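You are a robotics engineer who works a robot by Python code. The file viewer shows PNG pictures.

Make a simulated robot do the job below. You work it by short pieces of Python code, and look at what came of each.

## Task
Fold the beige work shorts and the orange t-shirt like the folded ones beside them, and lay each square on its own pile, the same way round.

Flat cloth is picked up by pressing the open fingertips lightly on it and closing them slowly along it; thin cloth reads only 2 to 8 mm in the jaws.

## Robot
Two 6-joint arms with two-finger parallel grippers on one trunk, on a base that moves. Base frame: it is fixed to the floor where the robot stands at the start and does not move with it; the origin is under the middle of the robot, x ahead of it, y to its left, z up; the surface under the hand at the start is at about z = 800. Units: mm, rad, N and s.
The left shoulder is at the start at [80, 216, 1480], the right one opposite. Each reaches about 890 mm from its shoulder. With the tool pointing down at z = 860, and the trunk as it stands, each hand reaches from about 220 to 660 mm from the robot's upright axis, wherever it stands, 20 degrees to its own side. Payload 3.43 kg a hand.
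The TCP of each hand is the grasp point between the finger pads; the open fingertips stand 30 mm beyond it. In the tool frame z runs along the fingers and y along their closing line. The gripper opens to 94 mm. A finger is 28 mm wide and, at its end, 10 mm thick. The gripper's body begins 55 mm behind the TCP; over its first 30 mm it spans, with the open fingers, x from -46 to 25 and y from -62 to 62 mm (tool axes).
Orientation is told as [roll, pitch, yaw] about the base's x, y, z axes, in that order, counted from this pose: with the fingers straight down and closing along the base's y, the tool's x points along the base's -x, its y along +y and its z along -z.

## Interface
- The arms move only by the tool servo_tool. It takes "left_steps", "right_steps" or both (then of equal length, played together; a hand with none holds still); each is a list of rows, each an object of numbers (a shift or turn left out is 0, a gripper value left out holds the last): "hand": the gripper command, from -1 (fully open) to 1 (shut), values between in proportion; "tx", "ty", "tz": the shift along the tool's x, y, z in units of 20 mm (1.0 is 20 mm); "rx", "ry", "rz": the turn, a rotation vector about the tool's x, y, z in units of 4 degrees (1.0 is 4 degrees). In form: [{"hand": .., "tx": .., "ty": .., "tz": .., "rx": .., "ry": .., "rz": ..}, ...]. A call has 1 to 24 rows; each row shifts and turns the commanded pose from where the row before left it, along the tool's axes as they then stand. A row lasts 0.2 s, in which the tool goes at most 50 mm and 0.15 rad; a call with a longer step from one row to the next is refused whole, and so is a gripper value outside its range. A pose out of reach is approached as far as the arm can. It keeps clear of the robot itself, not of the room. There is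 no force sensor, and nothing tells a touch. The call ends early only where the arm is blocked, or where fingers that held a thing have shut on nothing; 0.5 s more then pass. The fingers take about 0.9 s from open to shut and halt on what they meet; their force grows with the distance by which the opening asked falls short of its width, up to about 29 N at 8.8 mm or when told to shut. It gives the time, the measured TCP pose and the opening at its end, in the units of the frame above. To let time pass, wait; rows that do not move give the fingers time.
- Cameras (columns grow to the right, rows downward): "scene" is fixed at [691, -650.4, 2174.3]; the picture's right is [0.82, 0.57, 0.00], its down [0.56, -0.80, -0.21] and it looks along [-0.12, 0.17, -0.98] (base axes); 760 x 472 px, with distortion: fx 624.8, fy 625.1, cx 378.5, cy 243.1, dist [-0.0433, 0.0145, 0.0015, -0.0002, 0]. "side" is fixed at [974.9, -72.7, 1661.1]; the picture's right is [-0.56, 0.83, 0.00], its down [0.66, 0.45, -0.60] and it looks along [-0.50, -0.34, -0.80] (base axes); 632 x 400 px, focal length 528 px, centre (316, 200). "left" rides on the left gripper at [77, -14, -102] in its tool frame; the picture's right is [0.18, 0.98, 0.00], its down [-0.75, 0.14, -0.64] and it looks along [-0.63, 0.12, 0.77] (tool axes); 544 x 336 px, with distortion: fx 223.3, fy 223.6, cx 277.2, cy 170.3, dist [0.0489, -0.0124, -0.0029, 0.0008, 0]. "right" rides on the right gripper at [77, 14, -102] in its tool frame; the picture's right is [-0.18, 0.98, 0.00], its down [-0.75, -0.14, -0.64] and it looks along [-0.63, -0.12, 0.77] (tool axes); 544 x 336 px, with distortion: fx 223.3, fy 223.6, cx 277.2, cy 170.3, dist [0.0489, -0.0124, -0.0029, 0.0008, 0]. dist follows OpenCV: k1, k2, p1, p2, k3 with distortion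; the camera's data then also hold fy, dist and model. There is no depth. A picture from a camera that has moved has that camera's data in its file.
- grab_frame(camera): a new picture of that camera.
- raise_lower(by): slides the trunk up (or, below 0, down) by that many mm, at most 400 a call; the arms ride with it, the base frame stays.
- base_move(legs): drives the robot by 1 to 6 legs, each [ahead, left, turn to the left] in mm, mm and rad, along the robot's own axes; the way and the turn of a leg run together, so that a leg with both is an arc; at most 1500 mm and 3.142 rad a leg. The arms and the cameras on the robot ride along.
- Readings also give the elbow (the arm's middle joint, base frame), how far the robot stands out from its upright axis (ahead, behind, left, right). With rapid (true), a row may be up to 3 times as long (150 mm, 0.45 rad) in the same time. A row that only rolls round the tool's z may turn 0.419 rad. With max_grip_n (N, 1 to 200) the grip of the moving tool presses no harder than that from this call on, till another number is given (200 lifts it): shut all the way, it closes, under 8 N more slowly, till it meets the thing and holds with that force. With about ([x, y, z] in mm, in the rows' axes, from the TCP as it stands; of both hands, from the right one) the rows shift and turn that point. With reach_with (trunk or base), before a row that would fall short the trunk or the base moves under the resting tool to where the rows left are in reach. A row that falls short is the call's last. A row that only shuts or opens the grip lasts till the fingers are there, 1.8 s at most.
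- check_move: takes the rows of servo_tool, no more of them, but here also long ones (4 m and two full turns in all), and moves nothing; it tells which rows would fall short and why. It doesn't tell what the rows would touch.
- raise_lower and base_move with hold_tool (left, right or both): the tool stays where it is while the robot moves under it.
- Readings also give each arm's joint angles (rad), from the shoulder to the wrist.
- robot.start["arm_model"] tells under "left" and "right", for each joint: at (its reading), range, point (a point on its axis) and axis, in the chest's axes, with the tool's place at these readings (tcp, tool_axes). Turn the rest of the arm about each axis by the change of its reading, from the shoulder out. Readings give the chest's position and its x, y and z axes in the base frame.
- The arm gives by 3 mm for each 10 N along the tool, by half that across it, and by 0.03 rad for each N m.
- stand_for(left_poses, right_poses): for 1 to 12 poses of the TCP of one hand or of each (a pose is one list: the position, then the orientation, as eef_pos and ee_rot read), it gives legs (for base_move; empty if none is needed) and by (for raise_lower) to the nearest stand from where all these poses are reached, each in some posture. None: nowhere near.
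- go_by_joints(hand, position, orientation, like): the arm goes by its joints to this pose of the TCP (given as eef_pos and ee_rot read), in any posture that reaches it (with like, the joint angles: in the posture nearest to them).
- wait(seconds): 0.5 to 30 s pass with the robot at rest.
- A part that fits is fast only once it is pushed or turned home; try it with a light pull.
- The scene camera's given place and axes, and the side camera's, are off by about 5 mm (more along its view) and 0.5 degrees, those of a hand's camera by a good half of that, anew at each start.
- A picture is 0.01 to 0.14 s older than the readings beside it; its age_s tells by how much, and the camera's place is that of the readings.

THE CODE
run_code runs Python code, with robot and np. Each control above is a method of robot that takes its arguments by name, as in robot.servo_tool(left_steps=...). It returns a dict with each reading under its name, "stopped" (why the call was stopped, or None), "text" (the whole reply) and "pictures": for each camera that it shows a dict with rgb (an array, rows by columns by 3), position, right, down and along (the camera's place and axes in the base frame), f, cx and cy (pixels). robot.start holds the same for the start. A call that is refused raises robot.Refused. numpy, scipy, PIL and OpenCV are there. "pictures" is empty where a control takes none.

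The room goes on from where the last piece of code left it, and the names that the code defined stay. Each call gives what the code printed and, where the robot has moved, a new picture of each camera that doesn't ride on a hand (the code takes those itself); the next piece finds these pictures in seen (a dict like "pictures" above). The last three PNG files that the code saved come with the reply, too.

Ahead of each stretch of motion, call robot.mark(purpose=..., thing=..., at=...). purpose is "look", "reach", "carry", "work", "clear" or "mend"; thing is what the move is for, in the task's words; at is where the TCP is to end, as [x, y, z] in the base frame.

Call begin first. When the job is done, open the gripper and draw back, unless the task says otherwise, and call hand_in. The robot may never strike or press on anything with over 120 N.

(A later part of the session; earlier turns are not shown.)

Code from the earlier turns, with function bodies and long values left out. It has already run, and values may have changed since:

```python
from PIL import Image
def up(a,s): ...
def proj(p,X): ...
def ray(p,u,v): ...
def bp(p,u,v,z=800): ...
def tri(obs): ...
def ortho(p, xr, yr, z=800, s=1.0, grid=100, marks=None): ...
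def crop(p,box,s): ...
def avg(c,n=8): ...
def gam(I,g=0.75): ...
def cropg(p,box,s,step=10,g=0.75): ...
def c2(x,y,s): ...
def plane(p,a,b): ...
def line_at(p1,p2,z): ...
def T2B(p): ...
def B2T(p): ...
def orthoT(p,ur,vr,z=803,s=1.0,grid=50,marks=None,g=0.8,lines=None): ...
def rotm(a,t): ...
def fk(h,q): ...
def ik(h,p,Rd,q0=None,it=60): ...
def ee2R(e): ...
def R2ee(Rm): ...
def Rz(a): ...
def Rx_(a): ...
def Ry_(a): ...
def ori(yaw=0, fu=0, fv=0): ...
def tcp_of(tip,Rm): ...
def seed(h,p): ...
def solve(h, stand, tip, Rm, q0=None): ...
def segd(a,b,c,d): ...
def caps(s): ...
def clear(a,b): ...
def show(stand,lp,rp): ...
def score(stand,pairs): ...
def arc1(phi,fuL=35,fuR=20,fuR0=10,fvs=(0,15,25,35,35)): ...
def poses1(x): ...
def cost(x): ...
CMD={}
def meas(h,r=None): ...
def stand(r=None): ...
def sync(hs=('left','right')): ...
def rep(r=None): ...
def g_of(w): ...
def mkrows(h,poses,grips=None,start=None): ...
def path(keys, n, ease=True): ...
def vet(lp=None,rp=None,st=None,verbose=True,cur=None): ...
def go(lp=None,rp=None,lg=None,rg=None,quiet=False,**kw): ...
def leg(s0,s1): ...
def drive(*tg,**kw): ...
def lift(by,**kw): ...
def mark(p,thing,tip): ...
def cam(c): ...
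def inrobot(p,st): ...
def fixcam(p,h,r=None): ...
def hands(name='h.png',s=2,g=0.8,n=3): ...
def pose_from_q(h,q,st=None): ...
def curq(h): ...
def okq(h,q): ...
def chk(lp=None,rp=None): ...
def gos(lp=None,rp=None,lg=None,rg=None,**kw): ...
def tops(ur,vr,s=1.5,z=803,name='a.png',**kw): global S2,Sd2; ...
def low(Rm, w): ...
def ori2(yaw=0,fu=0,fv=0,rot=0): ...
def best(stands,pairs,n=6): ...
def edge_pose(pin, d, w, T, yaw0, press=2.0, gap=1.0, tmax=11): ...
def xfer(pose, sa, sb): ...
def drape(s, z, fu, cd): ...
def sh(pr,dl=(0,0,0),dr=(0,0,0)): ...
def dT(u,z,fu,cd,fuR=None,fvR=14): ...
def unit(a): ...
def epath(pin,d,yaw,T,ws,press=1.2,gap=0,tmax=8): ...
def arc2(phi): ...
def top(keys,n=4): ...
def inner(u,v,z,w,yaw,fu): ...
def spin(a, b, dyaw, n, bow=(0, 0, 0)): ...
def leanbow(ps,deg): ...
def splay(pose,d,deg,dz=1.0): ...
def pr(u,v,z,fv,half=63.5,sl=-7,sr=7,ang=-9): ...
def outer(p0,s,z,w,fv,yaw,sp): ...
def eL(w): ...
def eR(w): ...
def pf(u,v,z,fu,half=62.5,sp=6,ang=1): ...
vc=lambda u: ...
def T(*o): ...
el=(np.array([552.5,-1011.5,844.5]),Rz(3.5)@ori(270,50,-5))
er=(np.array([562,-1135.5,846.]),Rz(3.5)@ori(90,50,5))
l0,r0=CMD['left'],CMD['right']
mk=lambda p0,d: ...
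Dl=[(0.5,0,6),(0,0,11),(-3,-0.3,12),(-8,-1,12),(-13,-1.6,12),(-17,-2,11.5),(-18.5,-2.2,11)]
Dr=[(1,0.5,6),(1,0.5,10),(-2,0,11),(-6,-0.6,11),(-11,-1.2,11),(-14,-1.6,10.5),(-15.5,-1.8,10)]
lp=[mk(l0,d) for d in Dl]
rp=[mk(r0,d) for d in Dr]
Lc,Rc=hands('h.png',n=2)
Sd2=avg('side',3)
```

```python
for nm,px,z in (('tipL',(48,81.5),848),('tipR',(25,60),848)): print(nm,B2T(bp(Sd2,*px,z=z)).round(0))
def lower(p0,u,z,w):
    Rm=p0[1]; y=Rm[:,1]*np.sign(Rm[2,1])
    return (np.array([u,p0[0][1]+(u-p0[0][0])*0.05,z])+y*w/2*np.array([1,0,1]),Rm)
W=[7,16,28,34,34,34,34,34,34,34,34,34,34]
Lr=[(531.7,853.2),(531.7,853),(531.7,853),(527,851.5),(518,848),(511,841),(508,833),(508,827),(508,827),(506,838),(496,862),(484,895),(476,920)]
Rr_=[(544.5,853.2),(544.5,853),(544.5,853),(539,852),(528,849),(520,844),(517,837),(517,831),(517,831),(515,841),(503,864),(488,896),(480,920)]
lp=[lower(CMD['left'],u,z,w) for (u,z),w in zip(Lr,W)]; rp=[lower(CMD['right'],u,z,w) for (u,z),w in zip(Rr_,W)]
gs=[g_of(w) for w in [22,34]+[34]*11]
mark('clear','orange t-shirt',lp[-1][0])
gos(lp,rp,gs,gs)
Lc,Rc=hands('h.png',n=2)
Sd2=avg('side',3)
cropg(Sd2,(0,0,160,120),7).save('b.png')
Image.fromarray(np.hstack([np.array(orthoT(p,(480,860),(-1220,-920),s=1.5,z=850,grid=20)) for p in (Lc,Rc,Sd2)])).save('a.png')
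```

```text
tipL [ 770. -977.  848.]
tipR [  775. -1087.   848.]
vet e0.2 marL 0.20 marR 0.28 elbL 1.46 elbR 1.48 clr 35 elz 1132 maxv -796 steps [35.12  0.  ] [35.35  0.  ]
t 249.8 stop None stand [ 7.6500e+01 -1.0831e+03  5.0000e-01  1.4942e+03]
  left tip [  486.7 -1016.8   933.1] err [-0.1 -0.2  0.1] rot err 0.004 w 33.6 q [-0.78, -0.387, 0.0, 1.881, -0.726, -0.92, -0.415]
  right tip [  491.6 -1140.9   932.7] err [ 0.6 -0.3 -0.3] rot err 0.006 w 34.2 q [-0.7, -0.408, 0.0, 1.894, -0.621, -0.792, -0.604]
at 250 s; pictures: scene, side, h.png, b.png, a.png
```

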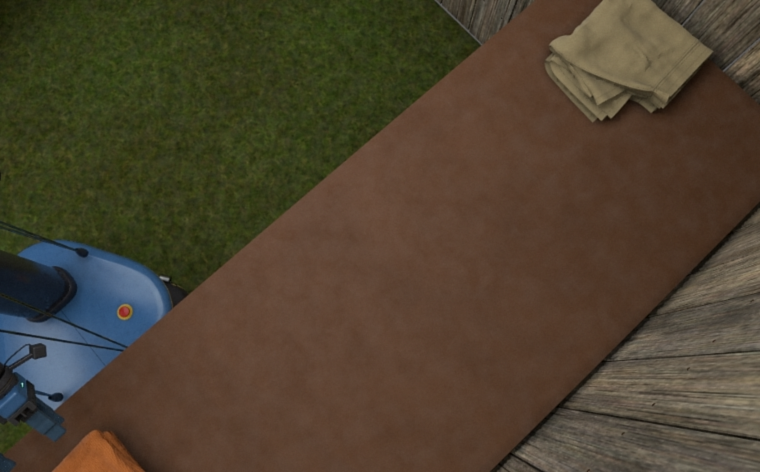

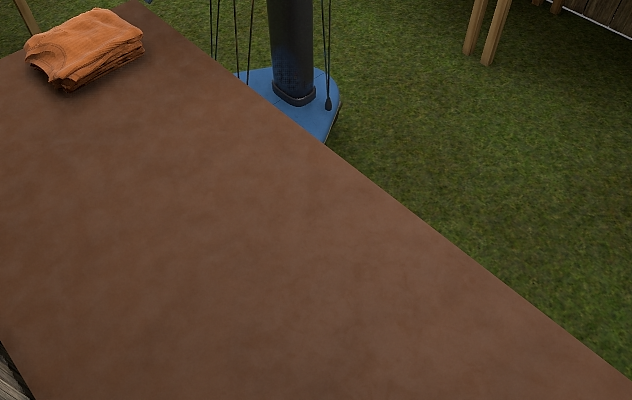

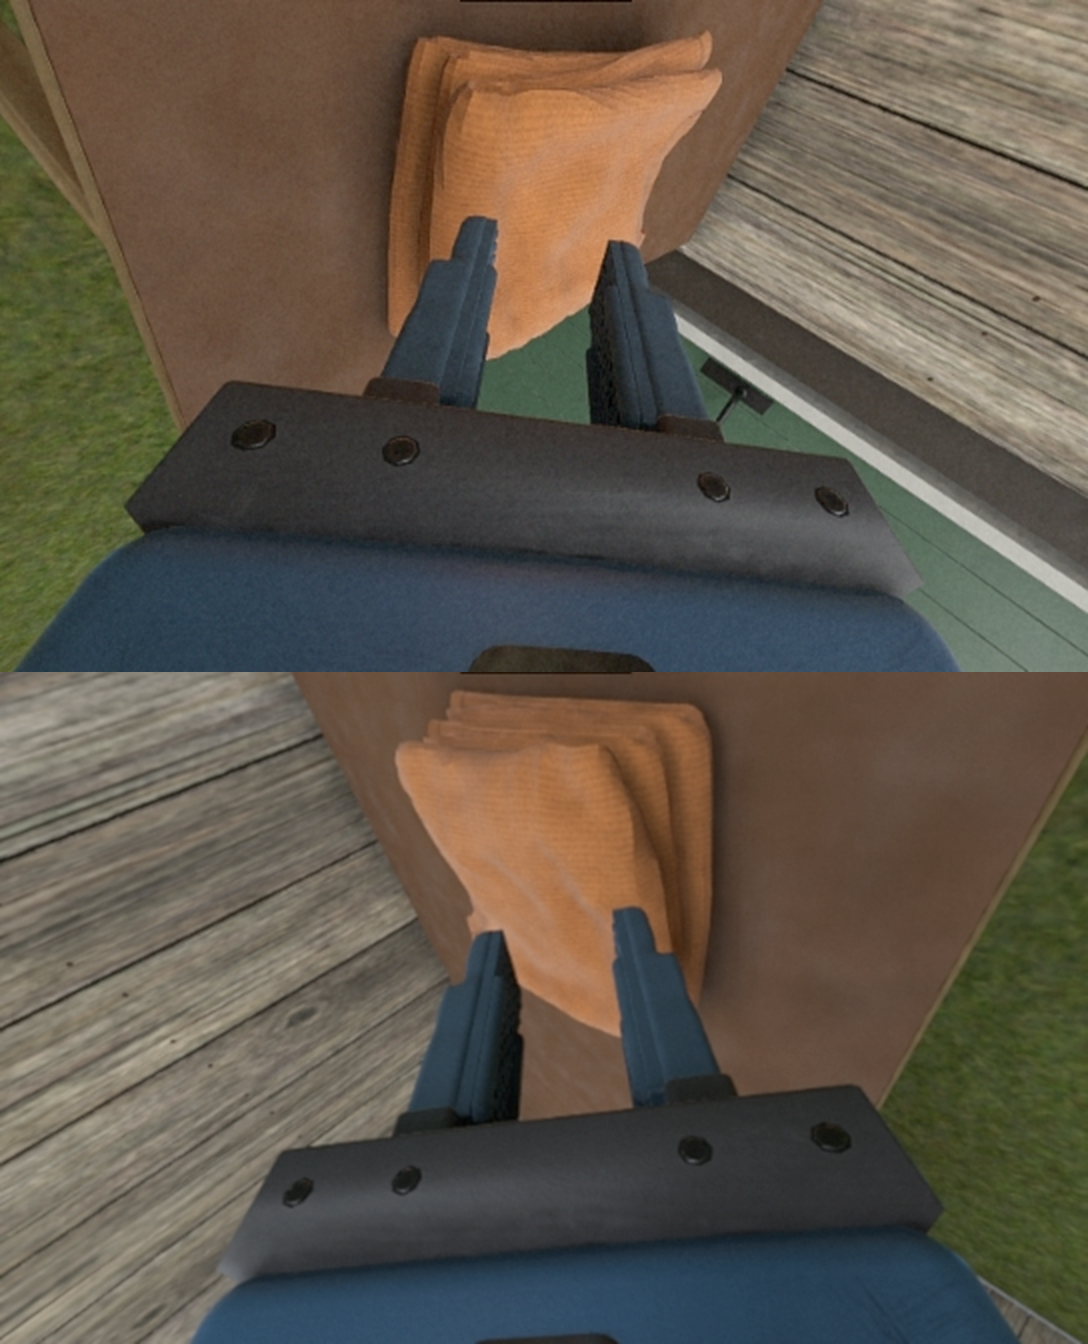

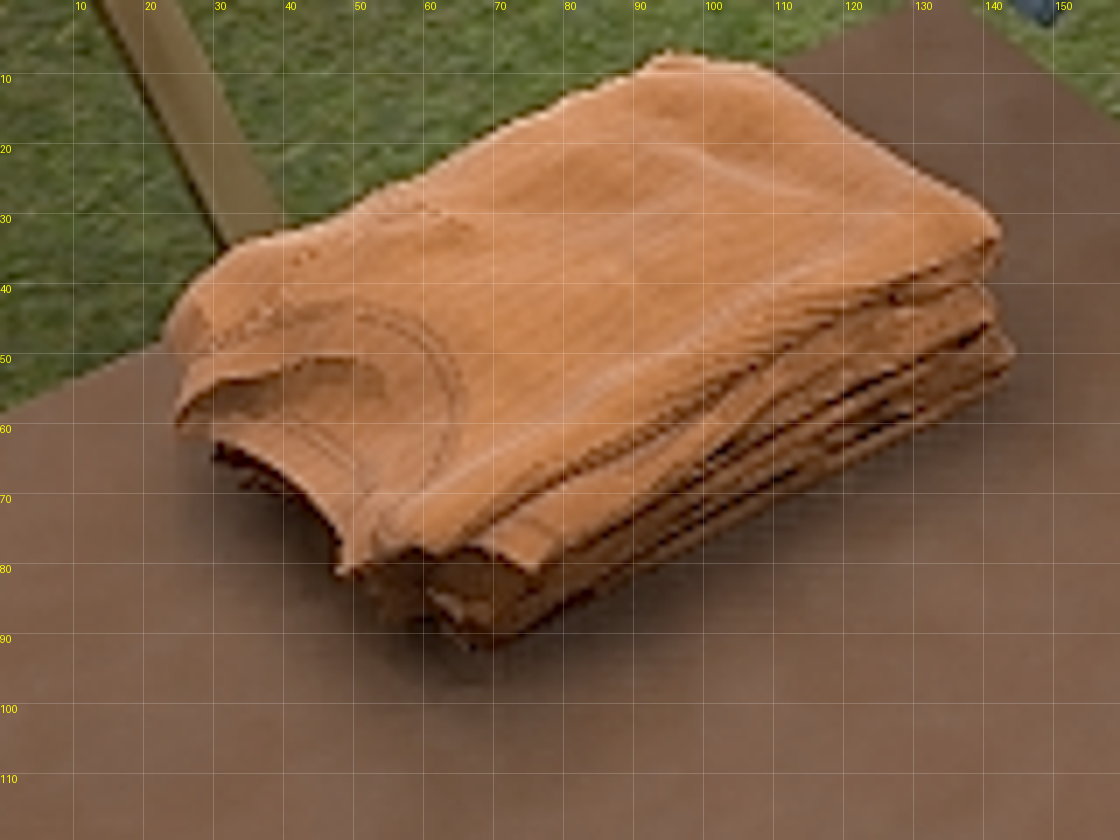

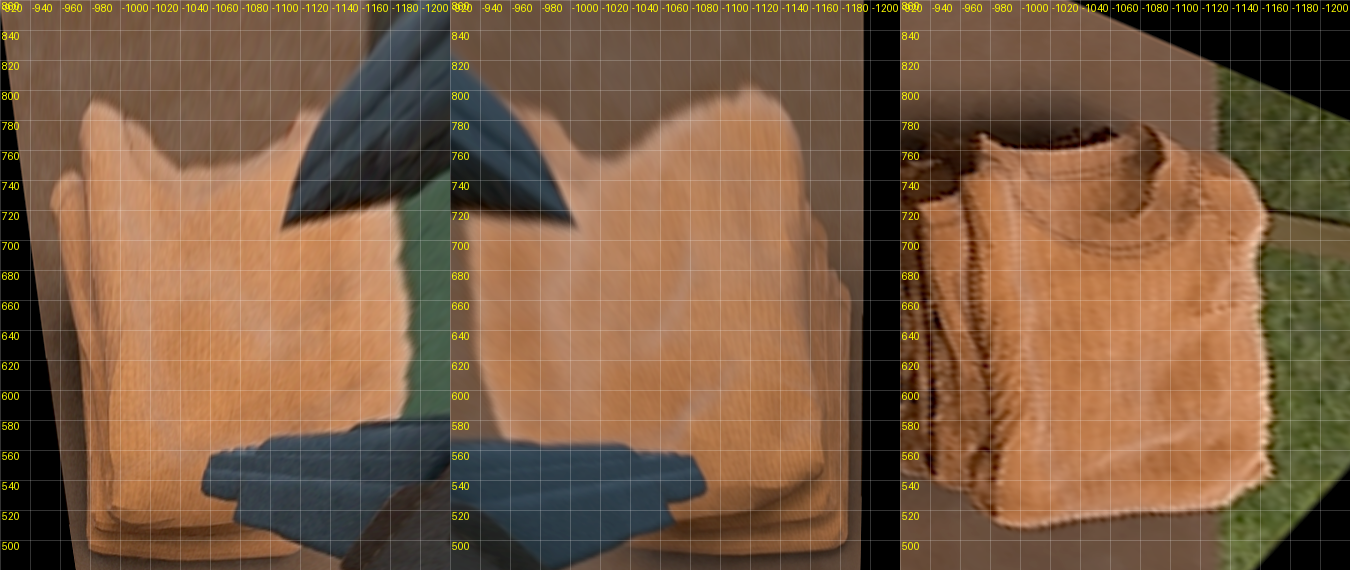

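```python
print('near L',T((Sd2,142,33),(Lc,235,42)))
print('near R',T((Sd2,94,7.5),(Rc,300,37)))
print('shoulder R',T((Sd2,24,45),(Rc,200,40)))
print('shoulder L',T((Sd2,60,78),(Lc,359,37)))
print('hem L',T((Sd2,76,80.5),(Lc,354,17)))
print('pile near L top',T((Sd2,142.5,45),(Lc,225,28)))
print('pile near L bottom',T((Sd2,144.5,50),(Lc,210,20)))
S2=avg('scene',5); Sd3=avg('side',4)
gam(crop(S2,(520,0,740,140),5.5),0.75).save('a.png')
Image.fromarray(np.hstack([np.array(cropg(Lc,(180,5,380,190),3.3)),np.array(cropg(Rc,(180,5,380,190),3.3))])).save('h.png')
gam(crop(S2,(30,400,180,472),6),0.75).save('b.png')
```

```text
near L (array([ 515.1, -987.9,  852.2]), [array([-1.6, -1.1]), array([-3.6, -5.4])])
near R (array([  547.6, -1167.9,   850.4]), [array([-0.7, -0.2]), array([1.7, 0.8])])
shoulder R (array([  753.6, -1146.5,   852.8]), [array([-2.3, -1.6]), array([4.2, 1.4])])
shoulder L (array([ 746.6, -969.7,  856.2]), [array([-2.5, -2.4]), array([-2. , -4.9])])
hem L (array([ 721.3, -950. ,  846.6]), [array([-2.8, -2.5]), array([-2.4, -6.2])])
pile near L top (array([ 526.1, -985.1,  824.4]), [array([-2.3, -1.5]), array([-5.1, -7.6])])
pile near L bottom (array([ 524.5, -985.7,  807. ]), [array([-2.1, -1.2]), array([-4.8, -6.7])])
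at 250 s; pictures: a.png, h.png, b.png
```

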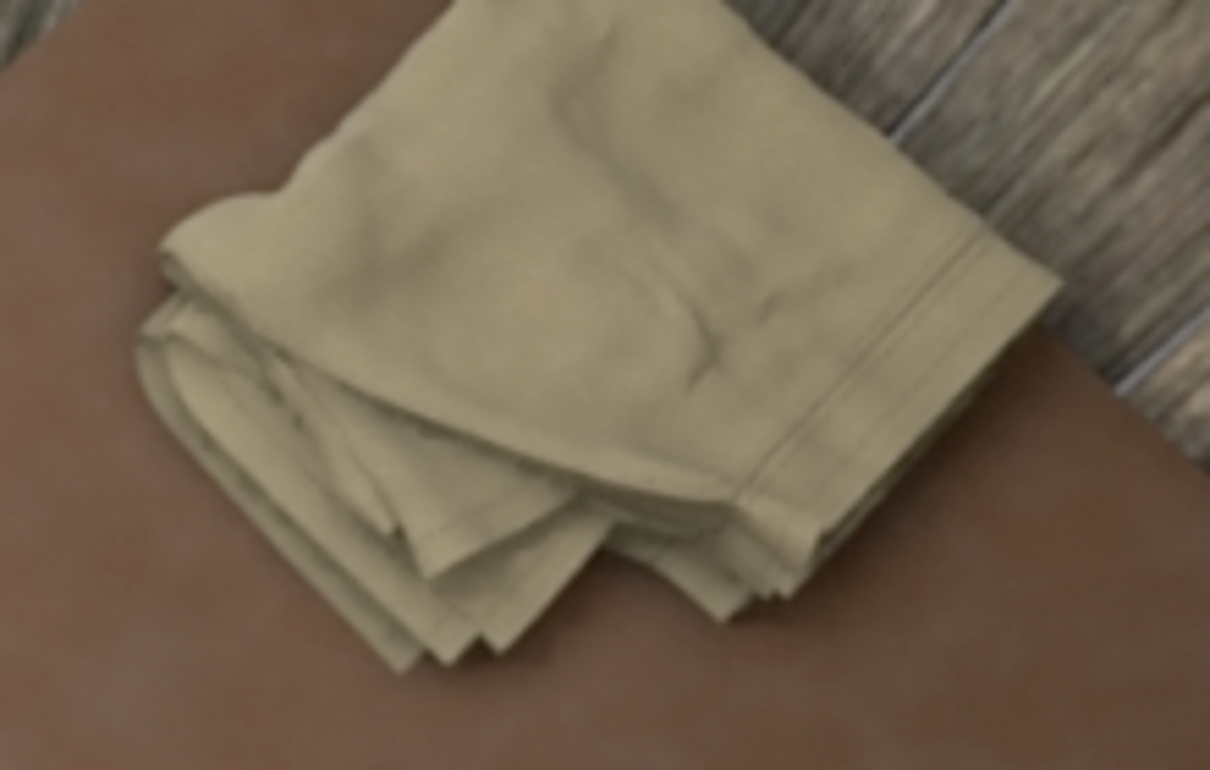

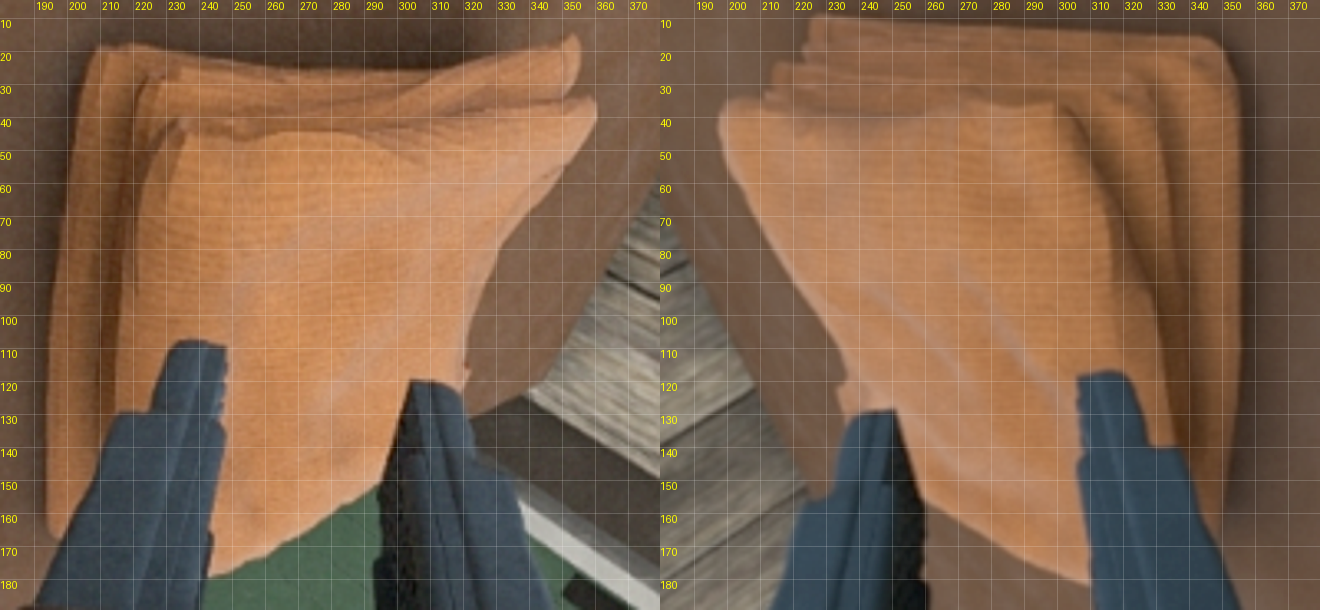

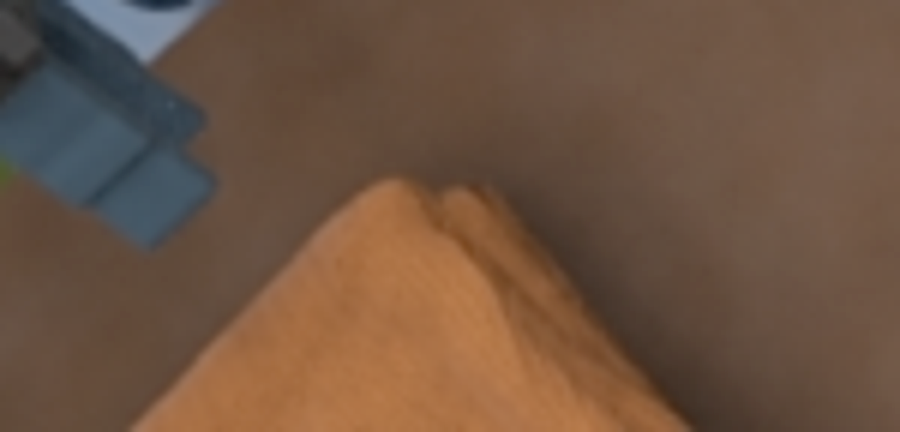

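```python
el=(np.array([430,-960,1030.]),ori(270,35,-3)); er=(np.array([430,-1205,1030.]),ori(90,35,3))
lp=path([CMD['left'],el],8); rp=path([CMD['right'],er],8)
mark('clear','hands clear of the t-shirt pile',el[0])
gos(lp,rp,[-1.0]*8,[-1.0]*8)
Lc,Rc=hands('h.png',n=2)
Sd2=avg('side',3)
cropg(Sd2,(0,0,160,120),7).save('b.png')
```

```text
vet e0.0 marL 0.16 marR 0.16 elbL 1.93 elbR 1.94 clr 45 elz 1146 maxv -783 steps [20.16  0.04] [20.8   0.04]
t 252.6 stop None stand [ 7.5900e+01 -1.0831e+03  5.0000e-01  1.4942e+03]
  left tip [ 429.7 -959.9 1030.4] err [-0.3  0.1  0.4] rot err 0.005 w 93.6 q [-0.538, -0.531, 0.0, 2.405, -0.26, -1.316, -1.033]
  right tip [  430.8 -1206.   1029.7] err [ 0.8 -1.  -0.3] rot err 0.003 w 93.6 q [-0.527, -0.539, 0.0, 2.407, -0.267, -1.312, -1.026]
at 253 s; pictures: scene, side, h.png, b.png
```

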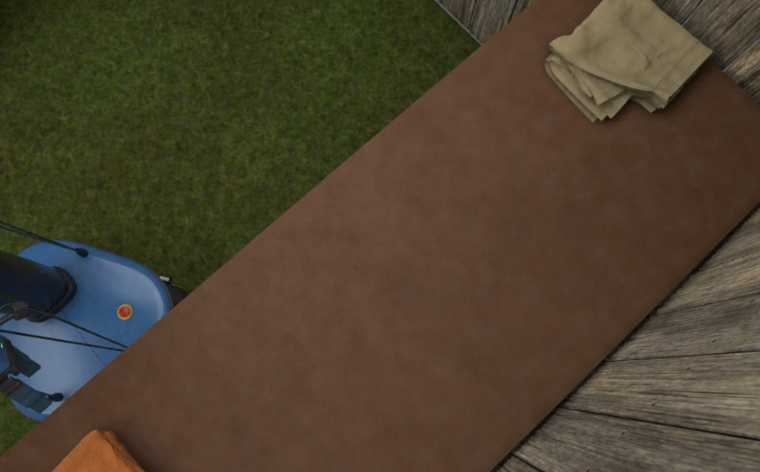

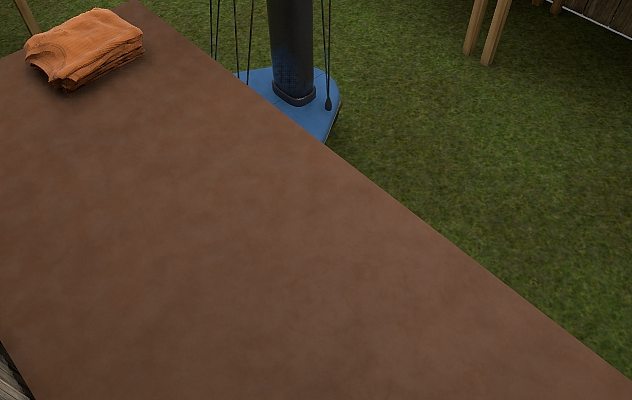

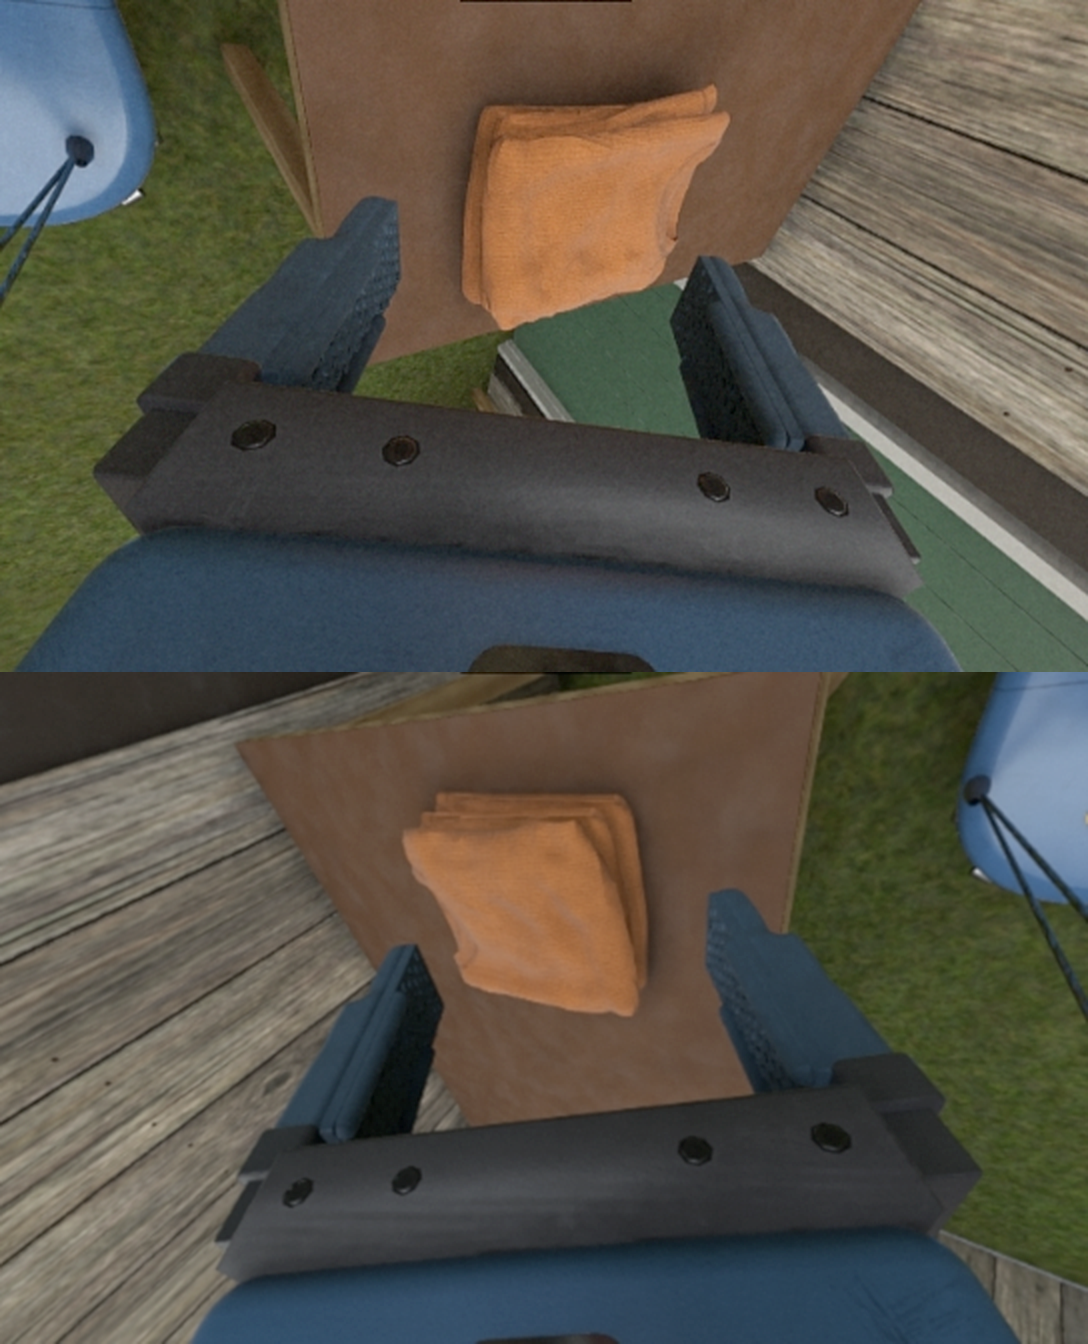

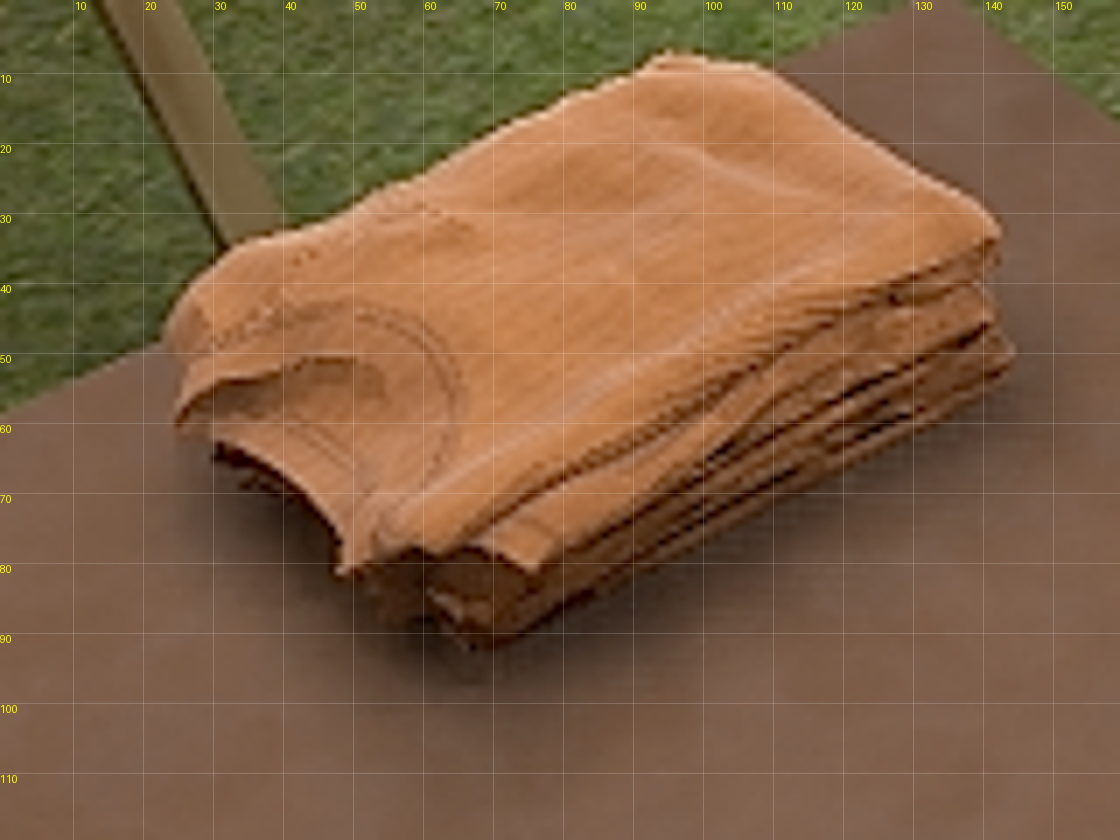

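Request:
hand_in()

```text
Handed in.
```

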